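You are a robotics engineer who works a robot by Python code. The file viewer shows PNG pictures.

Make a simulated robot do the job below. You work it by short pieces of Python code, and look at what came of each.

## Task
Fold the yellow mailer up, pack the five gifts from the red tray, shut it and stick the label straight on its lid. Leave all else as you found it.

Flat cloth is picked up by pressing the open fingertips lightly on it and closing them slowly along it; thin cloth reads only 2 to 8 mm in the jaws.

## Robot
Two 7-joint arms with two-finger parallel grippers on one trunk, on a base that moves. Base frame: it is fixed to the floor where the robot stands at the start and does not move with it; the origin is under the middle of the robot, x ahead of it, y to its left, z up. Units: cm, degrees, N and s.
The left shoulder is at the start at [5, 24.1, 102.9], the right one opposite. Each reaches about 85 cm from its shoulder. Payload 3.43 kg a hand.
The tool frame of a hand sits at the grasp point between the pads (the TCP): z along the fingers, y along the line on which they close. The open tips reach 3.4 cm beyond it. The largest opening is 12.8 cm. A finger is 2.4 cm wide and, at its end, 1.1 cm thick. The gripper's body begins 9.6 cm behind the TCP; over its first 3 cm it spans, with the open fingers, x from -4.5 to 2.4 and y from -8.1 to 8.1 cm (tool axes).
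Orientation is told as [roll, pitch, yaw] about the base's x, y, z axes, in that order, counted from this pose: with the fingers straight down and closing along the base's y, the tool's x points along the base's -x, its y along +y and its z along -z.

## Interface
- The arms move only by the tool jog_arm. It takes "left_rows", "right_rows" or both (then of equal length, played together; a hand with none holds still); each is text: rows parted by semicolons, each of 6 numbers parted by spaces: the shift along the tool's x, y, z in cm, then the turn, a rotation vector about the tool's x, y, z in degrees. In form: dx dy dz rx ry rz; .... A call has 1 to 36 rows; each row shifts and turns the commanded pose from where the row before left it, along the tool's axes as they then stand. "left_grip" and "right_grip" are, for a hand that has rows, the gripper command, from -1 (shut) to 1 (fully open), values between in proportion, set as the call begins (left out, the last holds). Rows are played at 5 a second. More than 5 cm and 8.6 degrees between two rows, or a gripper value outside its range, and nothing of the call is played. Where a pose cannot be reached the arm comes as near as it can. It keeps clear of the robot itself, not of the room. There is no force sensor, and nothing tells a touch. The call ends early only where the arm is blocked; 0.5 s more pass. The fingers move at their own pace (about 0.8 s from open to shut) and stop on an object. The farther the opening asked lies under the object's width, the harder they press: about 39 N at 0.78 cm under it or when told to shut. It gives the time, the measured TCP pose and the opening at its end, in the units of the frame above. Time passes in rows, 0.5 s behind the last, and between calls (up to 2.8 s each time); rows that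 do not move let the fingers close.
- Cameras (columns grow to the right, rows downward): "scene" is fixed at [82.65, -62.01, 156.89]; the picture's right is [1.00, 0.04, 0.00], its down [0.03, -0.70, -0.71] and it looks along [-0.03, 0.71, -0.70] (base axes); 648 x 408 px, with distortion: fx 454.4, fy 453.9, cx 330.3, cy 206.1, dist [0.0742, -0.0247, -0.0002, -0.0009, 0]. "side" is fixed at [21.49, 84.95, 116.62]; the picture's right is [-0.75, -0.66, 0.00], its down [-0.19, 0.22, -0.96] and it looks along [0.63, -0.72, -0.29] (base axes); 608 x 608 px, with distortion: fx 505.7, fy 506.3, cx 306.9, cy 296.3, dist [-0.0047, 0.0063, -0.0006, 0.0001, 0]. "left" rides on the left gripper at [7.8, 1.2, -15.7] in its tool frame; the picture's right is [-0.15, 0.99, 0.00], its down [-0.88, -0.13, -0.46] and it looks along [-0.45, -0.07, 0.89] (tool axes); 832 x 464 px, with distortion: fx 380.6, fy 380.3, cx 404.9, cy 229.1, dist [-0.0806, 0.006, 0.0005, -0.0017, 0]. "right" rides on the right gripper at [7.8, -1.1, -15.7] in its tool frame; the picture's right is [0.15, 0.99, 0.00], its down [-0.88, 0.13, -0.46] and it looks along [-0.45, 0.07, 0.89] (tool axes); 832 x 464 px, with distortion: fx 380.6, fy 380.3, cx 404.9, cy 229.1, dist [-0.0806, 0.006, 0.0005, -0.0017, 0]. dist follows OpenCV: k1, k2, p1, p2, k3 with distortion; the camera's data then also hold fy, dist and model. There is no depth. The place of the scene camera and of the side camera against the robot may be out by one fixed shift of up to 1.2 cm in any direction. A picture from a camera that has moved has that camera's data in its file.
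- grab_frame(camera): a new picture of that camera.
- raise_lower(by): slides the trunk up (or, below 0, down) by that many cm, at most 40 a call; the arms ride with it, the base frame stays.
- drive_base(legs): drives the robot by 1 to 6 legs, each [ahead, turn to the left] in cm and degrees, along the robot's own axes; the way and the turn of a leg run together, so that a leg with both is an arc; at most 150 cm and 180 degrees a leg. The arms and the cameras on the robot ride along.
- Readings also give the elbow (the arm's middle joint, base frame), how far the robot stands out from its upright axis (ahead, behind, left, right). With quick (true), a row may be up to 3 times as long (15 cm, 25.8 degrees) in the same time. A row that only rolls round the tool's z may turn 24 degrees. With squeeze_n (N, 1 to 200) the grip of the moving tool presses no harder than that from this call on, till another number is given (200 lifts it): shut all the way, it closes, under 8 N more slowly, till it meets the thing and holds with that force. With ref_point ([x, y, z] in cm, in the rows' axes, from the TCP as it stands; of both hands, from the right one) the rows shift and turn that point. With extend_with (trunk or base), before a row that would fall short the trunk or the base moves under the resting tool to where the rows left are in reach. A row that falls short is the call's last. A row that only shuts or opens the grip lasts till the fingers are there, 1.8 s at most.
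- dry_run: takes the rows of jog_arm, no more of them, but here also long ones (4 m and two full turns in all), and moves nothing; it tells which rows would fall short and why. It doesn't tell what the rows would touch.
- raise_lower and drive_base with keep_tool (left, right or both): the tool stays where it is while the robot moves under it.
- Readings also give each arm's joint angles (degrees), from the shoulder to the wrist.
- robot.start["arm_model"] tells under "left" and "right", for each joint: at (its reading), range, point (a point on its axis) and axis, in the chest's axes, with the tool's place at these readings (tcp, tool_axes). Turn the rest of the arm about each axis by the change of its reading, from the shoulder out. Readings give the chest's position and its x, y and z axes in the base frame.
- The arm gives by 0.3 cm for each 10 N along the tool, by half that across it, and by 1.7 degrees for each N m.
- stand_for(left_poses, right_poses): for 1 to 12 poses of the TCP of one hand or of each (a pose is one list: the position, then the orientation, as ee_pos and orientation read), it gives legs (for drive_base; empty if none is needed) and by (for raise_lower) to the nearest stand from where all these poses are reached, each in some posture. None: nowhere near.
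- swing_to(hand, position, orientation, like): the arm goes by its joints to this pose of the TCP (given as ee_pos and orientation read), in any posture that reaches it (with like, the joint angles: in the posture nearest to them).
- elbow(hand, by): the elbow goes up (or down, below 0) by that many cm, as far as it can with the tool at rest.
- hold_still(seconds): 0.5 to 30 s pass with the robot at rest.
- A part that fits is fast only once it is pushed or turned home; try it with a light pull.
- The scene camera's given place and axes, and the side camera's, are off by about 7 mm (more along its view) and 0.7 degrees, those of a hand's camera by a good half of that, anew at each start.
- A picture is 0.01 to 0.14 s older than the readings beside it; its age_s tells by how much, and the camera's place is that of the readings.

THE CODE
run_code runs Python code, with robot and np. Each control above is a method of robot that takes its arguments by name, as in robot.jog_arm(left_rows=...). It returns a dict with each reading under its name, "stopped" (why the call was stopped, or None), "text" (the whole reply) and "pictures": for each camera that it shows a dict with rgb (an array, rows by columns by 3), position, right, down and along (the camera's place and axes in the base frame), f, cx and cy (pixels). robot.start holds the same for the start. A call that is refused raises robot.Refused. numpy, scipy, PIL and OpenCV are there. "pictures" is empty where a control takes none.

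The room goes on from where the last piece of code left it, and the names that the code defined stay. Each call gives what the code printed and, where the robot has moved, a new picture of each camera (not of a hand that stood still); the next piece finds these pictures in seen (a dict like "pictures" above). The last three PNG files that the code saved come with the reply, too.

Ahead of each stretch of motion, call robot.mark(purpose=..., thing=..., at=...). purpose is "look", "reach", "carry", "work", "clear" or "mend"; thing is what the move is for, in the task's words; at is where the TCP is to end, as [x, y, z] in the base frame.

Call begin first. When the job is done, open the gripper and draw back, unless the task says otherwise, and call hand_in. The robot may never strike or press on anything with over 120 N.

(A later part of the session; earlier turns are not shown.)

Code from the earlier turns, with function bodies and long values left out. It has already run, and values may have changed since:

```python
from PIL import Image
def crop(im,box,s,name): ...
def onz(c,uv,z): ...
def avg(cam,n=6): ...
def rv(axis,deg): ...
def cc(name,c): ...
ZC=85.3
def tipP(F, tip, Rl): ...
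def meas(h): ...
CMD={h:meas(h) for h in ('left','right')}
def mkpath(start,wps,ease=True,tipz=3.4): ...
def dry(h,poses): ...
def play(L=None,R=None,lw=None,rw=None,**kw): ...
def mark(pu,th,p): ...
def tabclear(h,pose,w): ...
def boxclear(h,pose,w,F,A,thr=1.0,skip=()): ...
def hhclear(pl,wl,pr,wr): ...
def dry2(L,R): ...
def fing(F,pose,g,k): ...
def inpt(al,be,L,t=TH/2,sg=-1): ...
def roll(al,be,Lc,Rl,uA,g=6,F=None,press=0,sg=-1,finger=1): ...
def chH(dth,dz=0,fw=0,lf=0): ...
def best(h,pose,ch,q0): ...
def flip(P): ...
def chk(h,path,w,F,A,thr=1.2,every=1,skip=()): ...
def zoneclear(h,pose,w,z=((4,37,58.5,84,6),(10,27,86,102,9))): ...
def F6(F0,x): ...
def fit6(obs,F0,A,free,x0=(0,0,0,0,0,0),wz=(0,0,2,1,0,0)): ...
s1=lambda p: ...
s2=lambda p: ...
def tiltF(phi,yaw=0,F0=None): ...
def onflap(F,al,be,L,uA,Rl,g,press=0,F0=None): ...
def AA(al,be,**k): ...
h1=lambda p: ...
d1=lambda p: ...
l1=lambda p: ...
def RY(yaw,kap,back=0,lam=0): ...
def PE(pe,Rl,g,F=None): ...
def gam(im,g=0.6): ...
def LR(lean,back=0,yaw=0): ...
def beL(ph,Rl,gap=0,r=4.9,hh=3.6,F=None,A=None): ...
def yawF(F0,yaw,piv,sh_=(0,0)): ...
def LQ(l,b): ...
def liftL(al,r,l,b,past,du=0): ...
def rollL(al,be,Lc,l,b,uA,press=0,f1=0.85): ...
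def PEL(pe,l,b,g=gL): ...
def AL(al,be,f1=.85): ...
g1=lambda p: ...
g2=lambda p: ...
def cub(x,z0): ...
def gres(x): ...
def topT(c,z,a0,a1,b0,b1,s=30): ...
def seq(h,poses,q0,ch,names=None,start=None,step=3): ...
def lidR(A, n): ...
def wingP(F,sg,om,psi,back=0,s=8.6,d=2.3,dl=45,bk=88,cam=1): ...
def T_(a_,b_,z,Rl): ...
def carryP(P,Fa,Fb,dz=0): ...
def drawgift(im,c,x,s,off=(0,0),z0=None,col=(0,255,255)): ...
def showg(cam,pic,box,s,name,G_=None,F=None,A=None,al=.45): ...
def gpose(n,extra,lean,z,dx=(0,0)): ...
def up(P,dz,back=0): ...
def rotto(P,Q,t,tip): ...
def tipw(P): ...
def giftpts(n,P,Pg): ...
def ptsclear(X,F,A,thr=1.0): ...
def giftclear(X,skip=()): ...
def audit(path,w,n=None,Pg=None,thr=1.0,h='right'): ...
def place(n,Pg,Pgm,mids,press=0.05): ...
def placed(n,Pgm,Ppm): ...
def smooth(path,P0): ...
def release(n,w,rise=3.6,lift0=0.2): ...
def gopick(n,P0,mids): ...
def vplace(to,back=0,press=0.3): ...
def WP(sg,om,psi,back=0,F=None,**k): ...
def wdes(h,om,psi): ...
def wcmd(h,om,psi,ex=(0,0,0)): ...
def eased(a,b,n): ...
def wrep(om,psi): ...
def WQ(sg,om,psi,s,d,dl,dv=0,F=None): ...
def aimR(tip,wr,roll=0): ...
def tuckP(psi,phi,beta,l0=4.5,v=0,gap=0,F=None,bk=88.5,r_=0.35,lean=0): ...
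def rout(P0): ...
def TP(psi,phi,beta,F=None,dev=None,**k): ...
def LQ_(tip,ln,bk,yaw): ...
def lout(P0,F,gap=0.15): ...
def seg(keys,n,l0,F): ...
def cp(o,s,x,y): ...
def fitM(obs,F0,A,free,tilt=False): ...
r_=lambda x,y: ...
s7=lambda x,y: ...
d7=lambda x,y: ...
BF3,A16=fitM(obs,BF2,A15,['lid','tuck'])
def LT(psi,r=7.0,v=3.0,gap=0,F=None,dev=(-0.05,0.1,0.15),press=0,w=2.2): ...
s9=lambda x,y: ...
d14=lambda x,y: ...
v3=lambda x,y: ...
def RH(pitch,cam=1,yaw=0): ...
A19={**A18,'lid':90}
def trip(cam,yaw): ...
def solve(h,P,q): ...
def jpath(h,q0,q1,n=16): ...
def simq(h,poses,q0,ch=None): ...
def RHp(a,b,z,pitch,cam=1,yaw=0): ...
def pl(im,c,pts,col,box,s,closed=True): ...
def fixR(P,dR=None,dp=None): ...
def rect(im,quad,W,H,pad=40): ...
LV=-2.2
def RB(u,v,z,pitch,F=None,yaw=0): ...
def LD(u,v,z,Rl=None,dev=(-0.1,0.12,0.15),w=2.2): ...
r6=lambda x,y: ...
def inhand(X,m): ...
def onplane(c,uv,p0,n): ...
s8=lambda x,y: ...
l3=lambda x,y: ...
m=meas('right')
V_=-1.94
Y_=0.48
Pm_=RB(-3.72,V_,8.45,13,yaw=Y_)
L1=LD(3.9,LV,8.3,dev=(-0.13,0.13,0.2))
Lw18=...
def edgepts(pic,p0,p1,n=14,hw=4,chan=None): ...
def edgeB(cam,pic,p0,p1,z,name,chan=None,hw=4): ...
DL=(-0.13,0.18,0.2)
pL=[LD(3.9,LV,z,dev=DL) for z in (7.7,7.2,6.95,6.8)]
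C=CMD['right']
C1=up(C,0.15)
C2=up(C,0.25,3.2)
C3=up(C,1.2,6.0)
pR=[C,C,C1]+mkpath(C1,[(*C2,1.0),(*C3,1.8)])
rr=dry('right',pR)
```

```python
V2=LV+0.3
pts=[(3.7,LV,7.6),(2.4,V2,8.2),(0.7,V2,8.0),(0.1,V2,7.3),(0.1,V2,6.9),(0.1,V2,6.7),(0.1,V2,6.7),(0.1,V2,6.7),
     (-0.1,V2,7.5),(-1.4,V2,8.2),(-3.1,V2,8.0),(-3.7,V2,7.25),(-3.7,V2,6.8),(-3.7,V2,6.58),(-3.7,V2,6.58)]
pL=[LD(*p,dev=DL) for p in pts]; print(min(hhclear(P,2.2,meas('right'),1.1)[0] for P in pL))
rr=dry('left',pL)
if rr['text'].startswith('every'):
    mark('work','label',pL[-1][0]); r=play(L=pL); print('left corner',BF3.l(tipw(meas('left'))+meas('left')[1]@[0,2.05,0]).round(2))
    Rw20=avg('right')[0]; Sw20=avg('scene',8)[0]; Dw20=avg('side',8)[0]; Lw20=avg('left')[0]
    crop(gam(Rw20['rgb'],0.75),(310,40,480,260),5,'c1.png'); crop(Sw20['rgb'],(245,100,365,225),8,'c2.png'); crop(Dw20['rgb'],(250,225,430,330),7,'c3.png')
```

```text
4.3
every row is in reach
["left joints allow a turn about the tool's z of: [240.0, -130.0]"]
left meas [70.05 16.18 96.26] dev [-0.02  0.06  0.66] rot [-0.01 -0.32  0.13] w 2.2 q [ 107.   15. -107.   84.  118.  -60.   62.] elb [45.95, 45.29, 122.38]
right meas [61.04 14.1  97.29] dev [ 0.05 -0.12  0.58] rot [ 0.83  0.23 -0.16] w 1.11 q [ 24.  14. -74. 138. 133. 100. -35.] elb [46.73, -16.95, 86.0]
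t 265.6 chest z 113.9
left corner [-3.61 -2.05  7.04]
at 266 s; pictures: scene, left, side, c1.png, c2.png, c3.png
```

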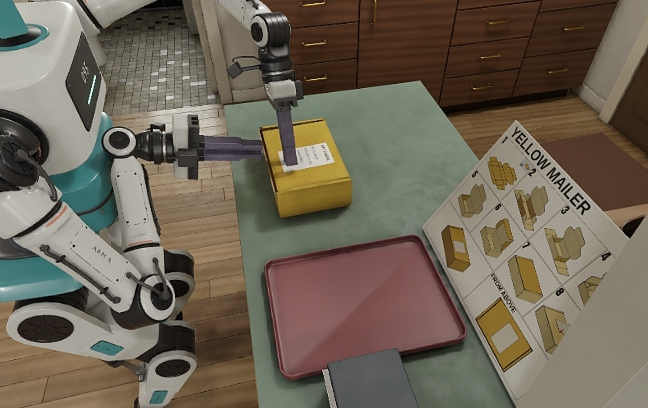

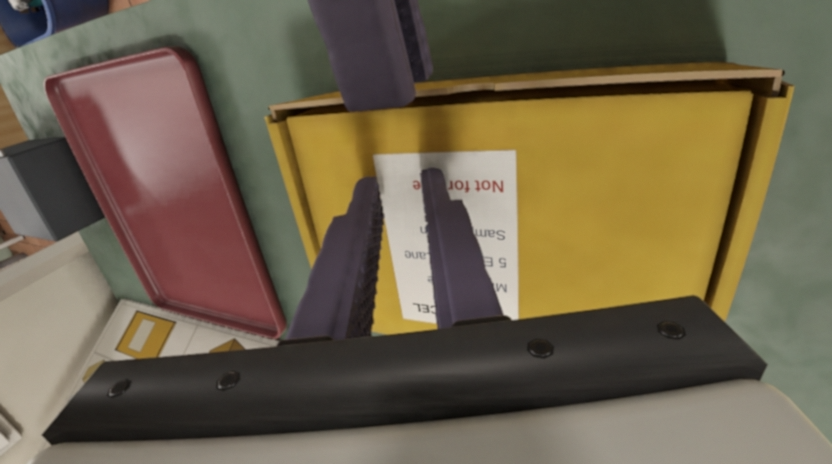

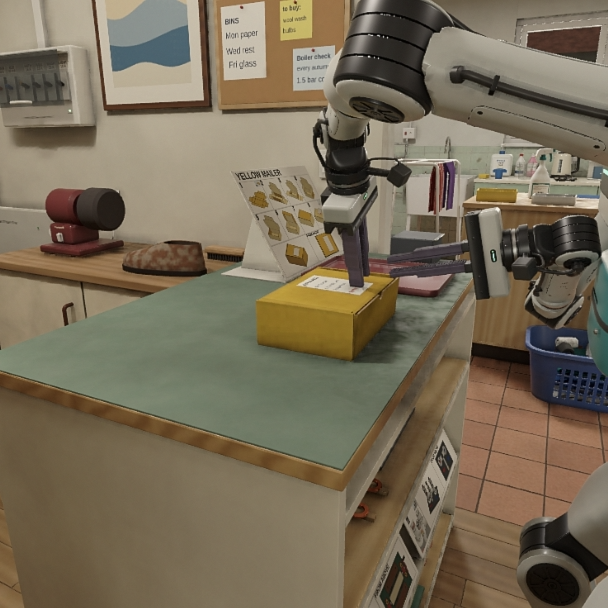

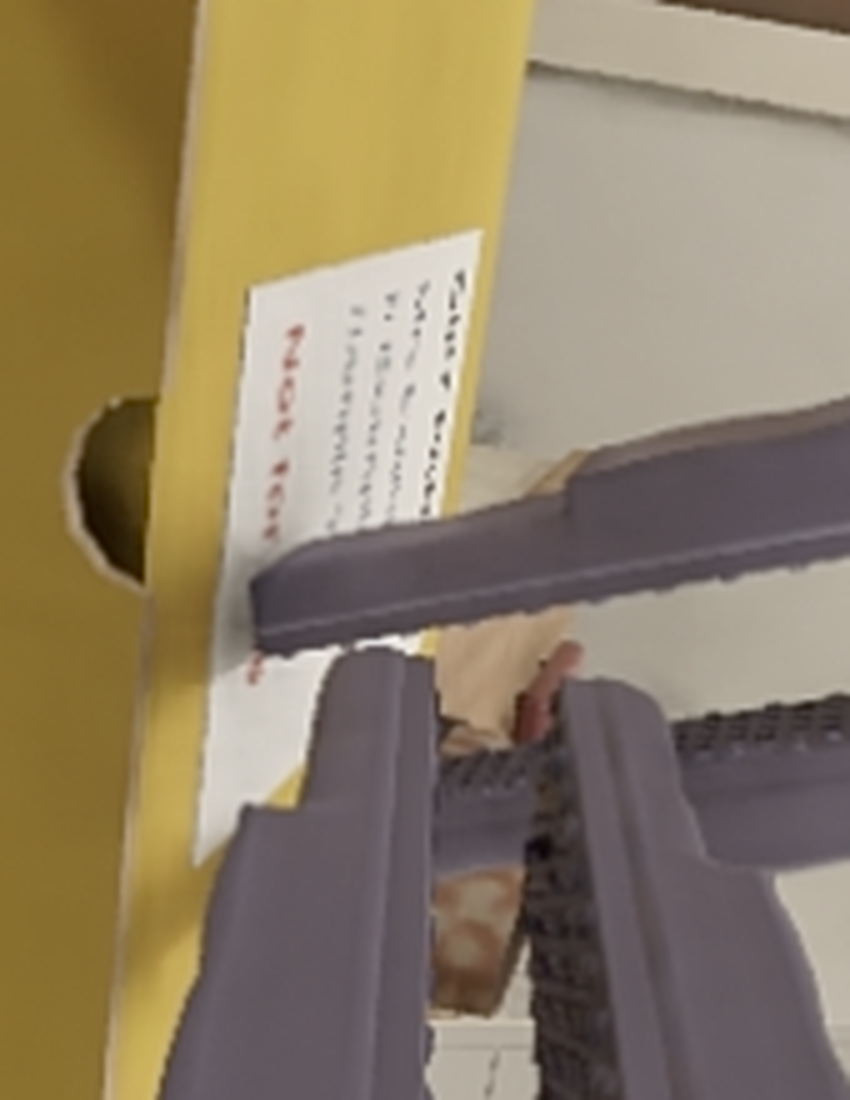

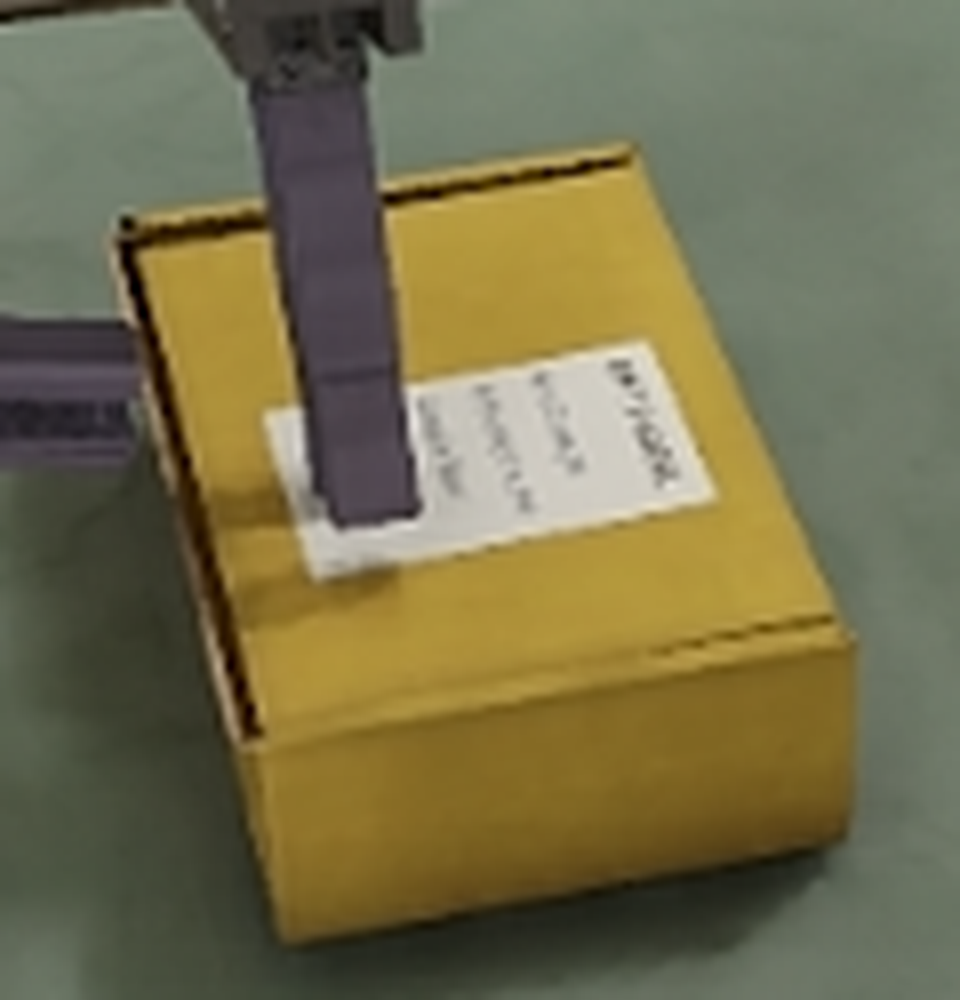

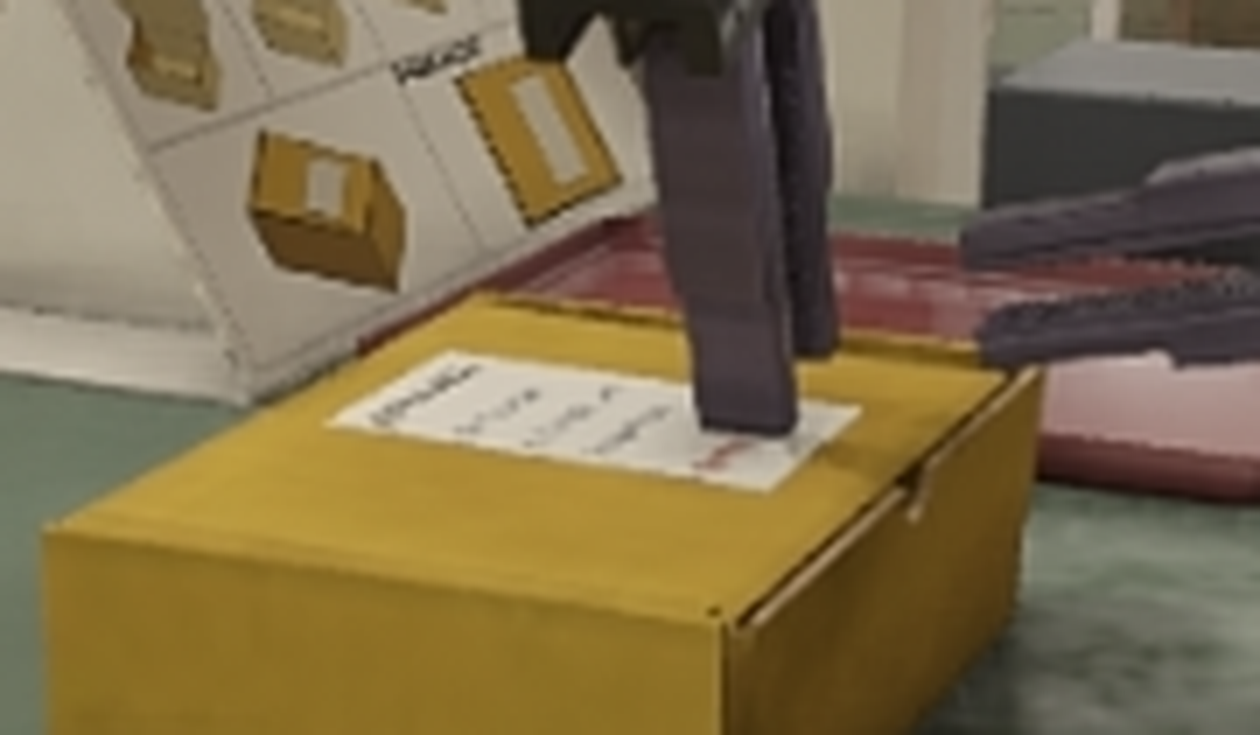

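```python
C=CMD['left']; Lf=tipP(BF3,[-2.5,5.0,20],LR(15,0,0))
pL=[up(C,1.3)]+mkpath(up(C,1.3),[(*up(C,5.5),2.8),(*Lf,2.8)],ease=False); pL+=[pL[-1]]
C=CMD['right']; wr=C[0]-23.5*C[1][:,2]
def rp(d): R_=rv(BF3.R[:,1],-d)@C[1]; return (wr+BF3.R@np.array([0,0.06*d,0])+23.5*R_[:,2],R_)
pR=[C]+[rp(d) for d in eased(0,26,7)]
wl=[2.2,2.2,3.5,6.5,9.5]+[12.8]*10; wr_=[1.1,1.1,2.5,5.5,8.5,11.5]+[12.8]*10
chk('left',pL[1:],wl[1:],BF3,A19,1.5); chk('right',pR,wr_,BF3,{**A19,'front':85},1.5)
print(len(pL),len(pR),[hhclear(pL[min(i,len(pL)-1)],wl[i],pR[min(i,len(pR)-1)],wr_[i])[0] for i in range(max(len(pL),len(pR)))],BF3.l(tipw(pR[-1])).round(1))
if dry2(pL,pR):
    mark('clear','label',Lf[0]); r=play(L=pL,R=pR,lw=12.8,rw=12.8)
    Sw21=avg('scene',8)[0]; Dw21=avg('side',8)[0]; Lw21=avg('left')[0]; Rw21=avg('right')[0]
    crop(Lw21['rgb'],(200,40,700,340),2.7,'c1.png'); crop(Sw21['rgb'],(245,100,365,225),8,'c2.png'); crop(Dw21['rgb'],(250,255,410,365),8,'c3.png')
```

```text
8 8 [4.3, 4.2, 4.1, 4.3, 4.8, 5.7, 6.8, 6.8] [-9.5 -0.3 22.7]
every row is in reach
["left joints allow a turn about the tool's z of: [230.0, -140.0]", "right joints allow a turn about the tool's z of: [60.0, -150.0]"]
left meas [ 68.65  24.67 108.88] dev [ 0.   -0.02  0.3 ] rot [-0.07 -0.12 -0.27] w 12.78 q [ 119.   21. -103.   77.  126.  -82.   55.] elb [42.66, 47.45, 128.27]
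right meas [ 60.69  15.43 107.79] dev [ 0.13 -0.29  0.51] rot [ 0.79  0.2  -0.28] w 12.72 q [ 28.  12. -78. 135. 112.  89. -35.] elb [48.33, -15.35, 87.41]
t 267.7 chest z 113.96
at 268 s; pictures: scene, right, left, side, c1.png, c2.png, c3.png
```

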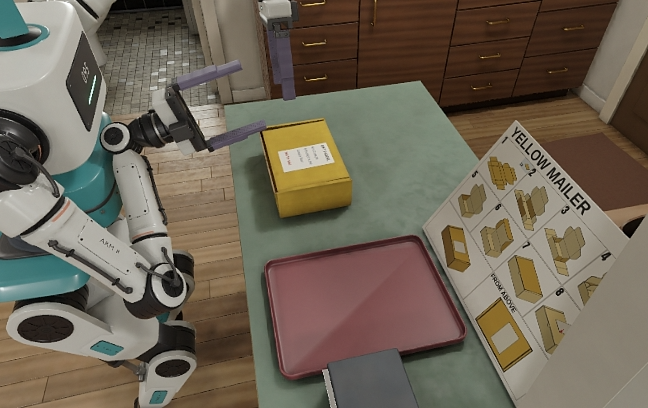

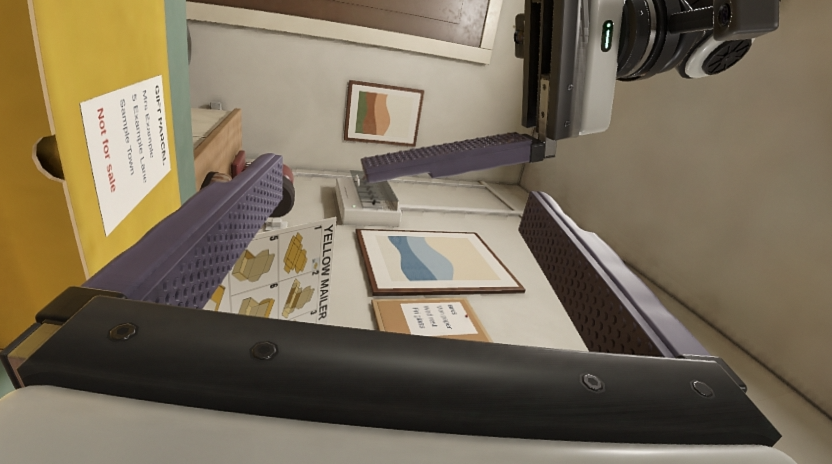

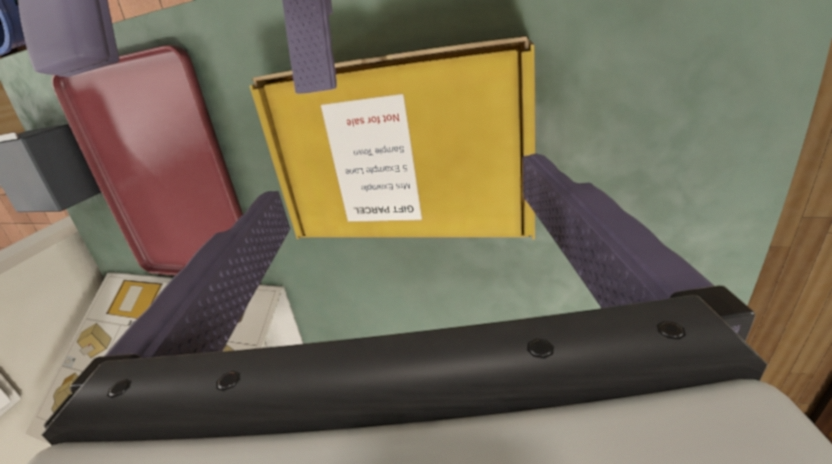

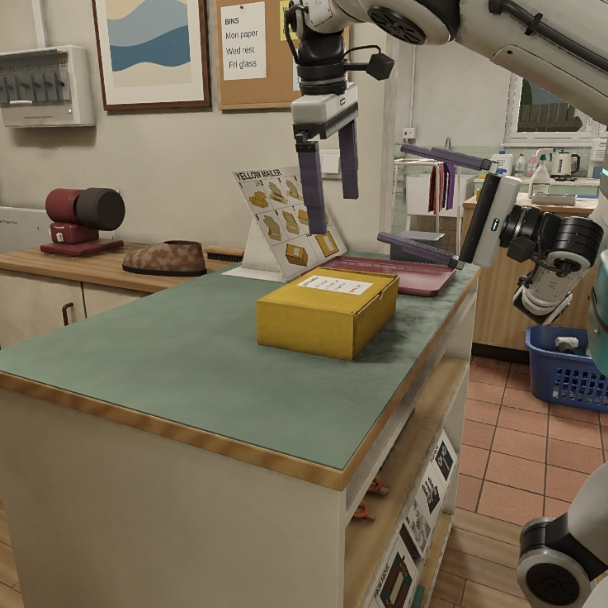

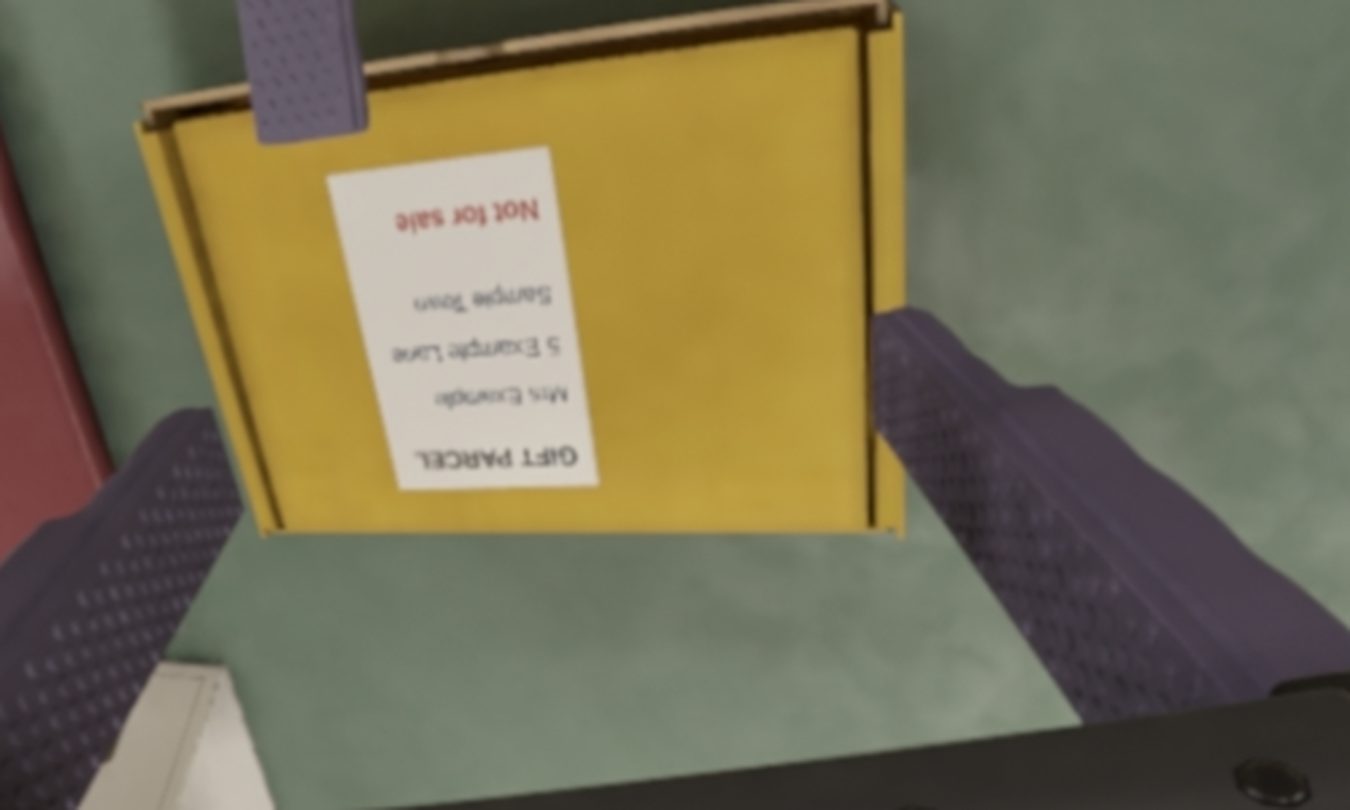

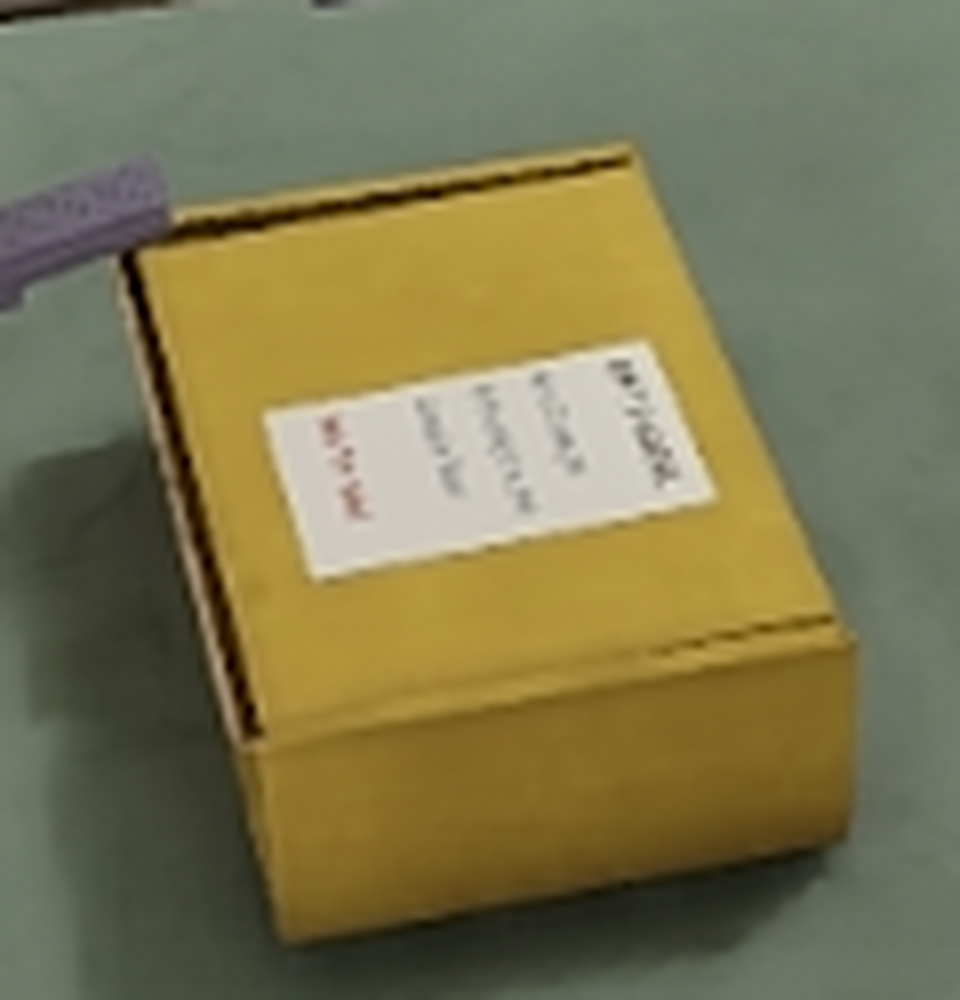

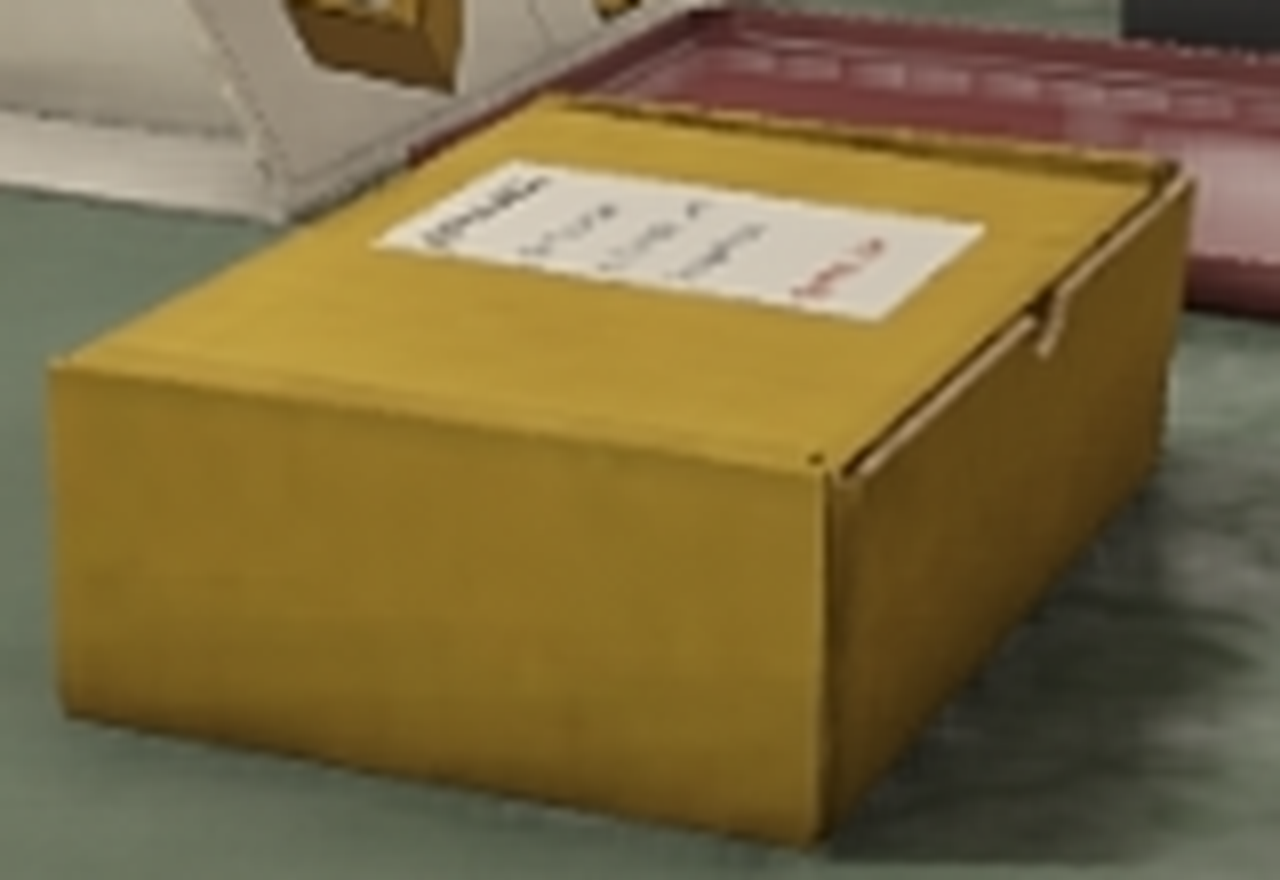

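```python
l2=lambda x,y:cp((200,40),2.7,x,y)
def zl(u): return 7.25-(7.85-u)*0.024
def edgeL(p0,p1,name,chan=None):
    c=cc('left',Lw21); px=edgepts(Lw21,p0,p1,chan=chan,hw=3); X=BF3.l(onz(c,px,ZC+7.1))
    for _ in range(2): X=BF3.l(onz(c,px,ZC+zl(X[:,0])))
    m=X.mean(0); d=np.linalg.svd(X[:,:2]-m[:2])[2][0]; a=(np.degrees(np.arctan2(d[1],d[0]))+45)%90-45; print(name,m[:2].round(2),'angle',a.round(2),'rms',np.std((X[:,:2]-m[:2])@[-d[1],d[0]]).round(3))
edgeL(l2(331,195),l2(396,472),'label right'); edgeL(l2(551,165),l2(596,468),'label left'); edgeL(l2(345,174),l2(532,148),'label near'); edgeL(l2(415,490),l2(585,486),'label far')
edgeL(l2(300,534),l2(850,533),'lid back',chan=(1,0,-1)); edgeL(l2(400,88),l2(830,28),'lid front',chan=(1,1,0)); edgeL(l2(860,60),l2(863,290),'lid left',chan=(1,1,0))
S=cc('scene',Sw21); s8=lambda x,y:cp((245,100),8,x,y)
Xs=[BF3.l(onz(S,s8(*p),ZC+z)) for p,z in (((262,411),6.95),((646,339),7.2),((719,497),7.2),((314,583),6.95))]; print(np.round(Xs,2))
Lc=cc('left',Lw21); print('front wall top',[BF3.l(onz(Lc,l2(*p),ZC+7.2)).round(2) for p in ((160,104),(600,37),(870,3))])
s0=robot.start['pictures']['scene']['rgb']; d0=robot.start['pictures']['side']['rgb']
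Image.fromarray(np.hstack([s0,Sw21['rgb']])).save('c1.png'); Image.fromarray(np.hstack([d0,Dw21['rgb']])).save('c2.png')
```

```text
label right [-0.21 -5.62] angle 0.6 rms 0.005
label left [-0.33  2.  ] angle 0.69 rms 0.005
label near [-5.76 -1.71] angle 0.71 rms 0.004
label far [ 5.64 -1.62] angle 0.64 rms 0.008
lid back [7.44 0.64] angle 0.07 rms 0.003
lid front [-8.05  4.12] angle 0.19 rms 0.006
lid left [-4.05 11.06] angle -0.51 rms 0.007
[[-5.56  2.03  6.95]
 [ 5.82  2.29  7.2 ]
 [ 6.01 -5.32  7.2 ]
 [-5.49 -5.84  6.95]]
front wall top [array([ -8.67, -10.88,   7.2 ]), array([-8.64,  3.98,  7.2 ]), array([-8.63, 11.36,  7.2 ])]
at 268 s; pictures: c1.png, c2.png
```

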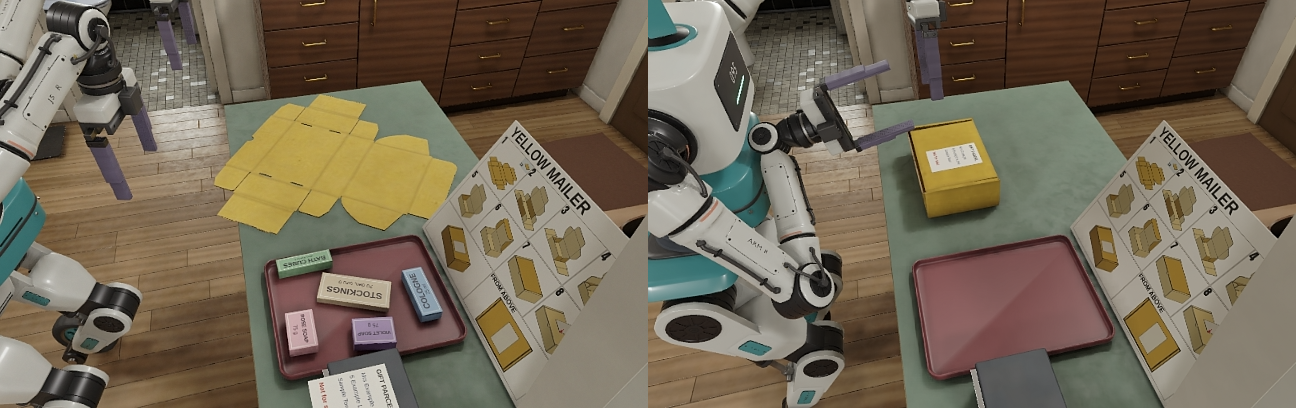

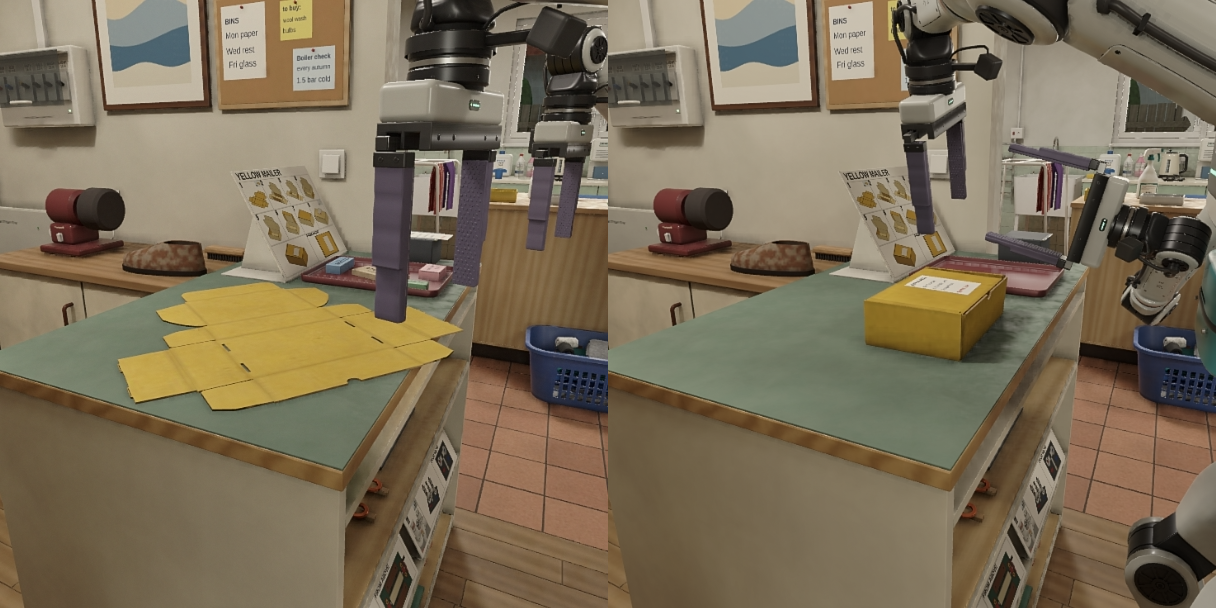

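Request:
hand_in()

```text
Handed in.
```

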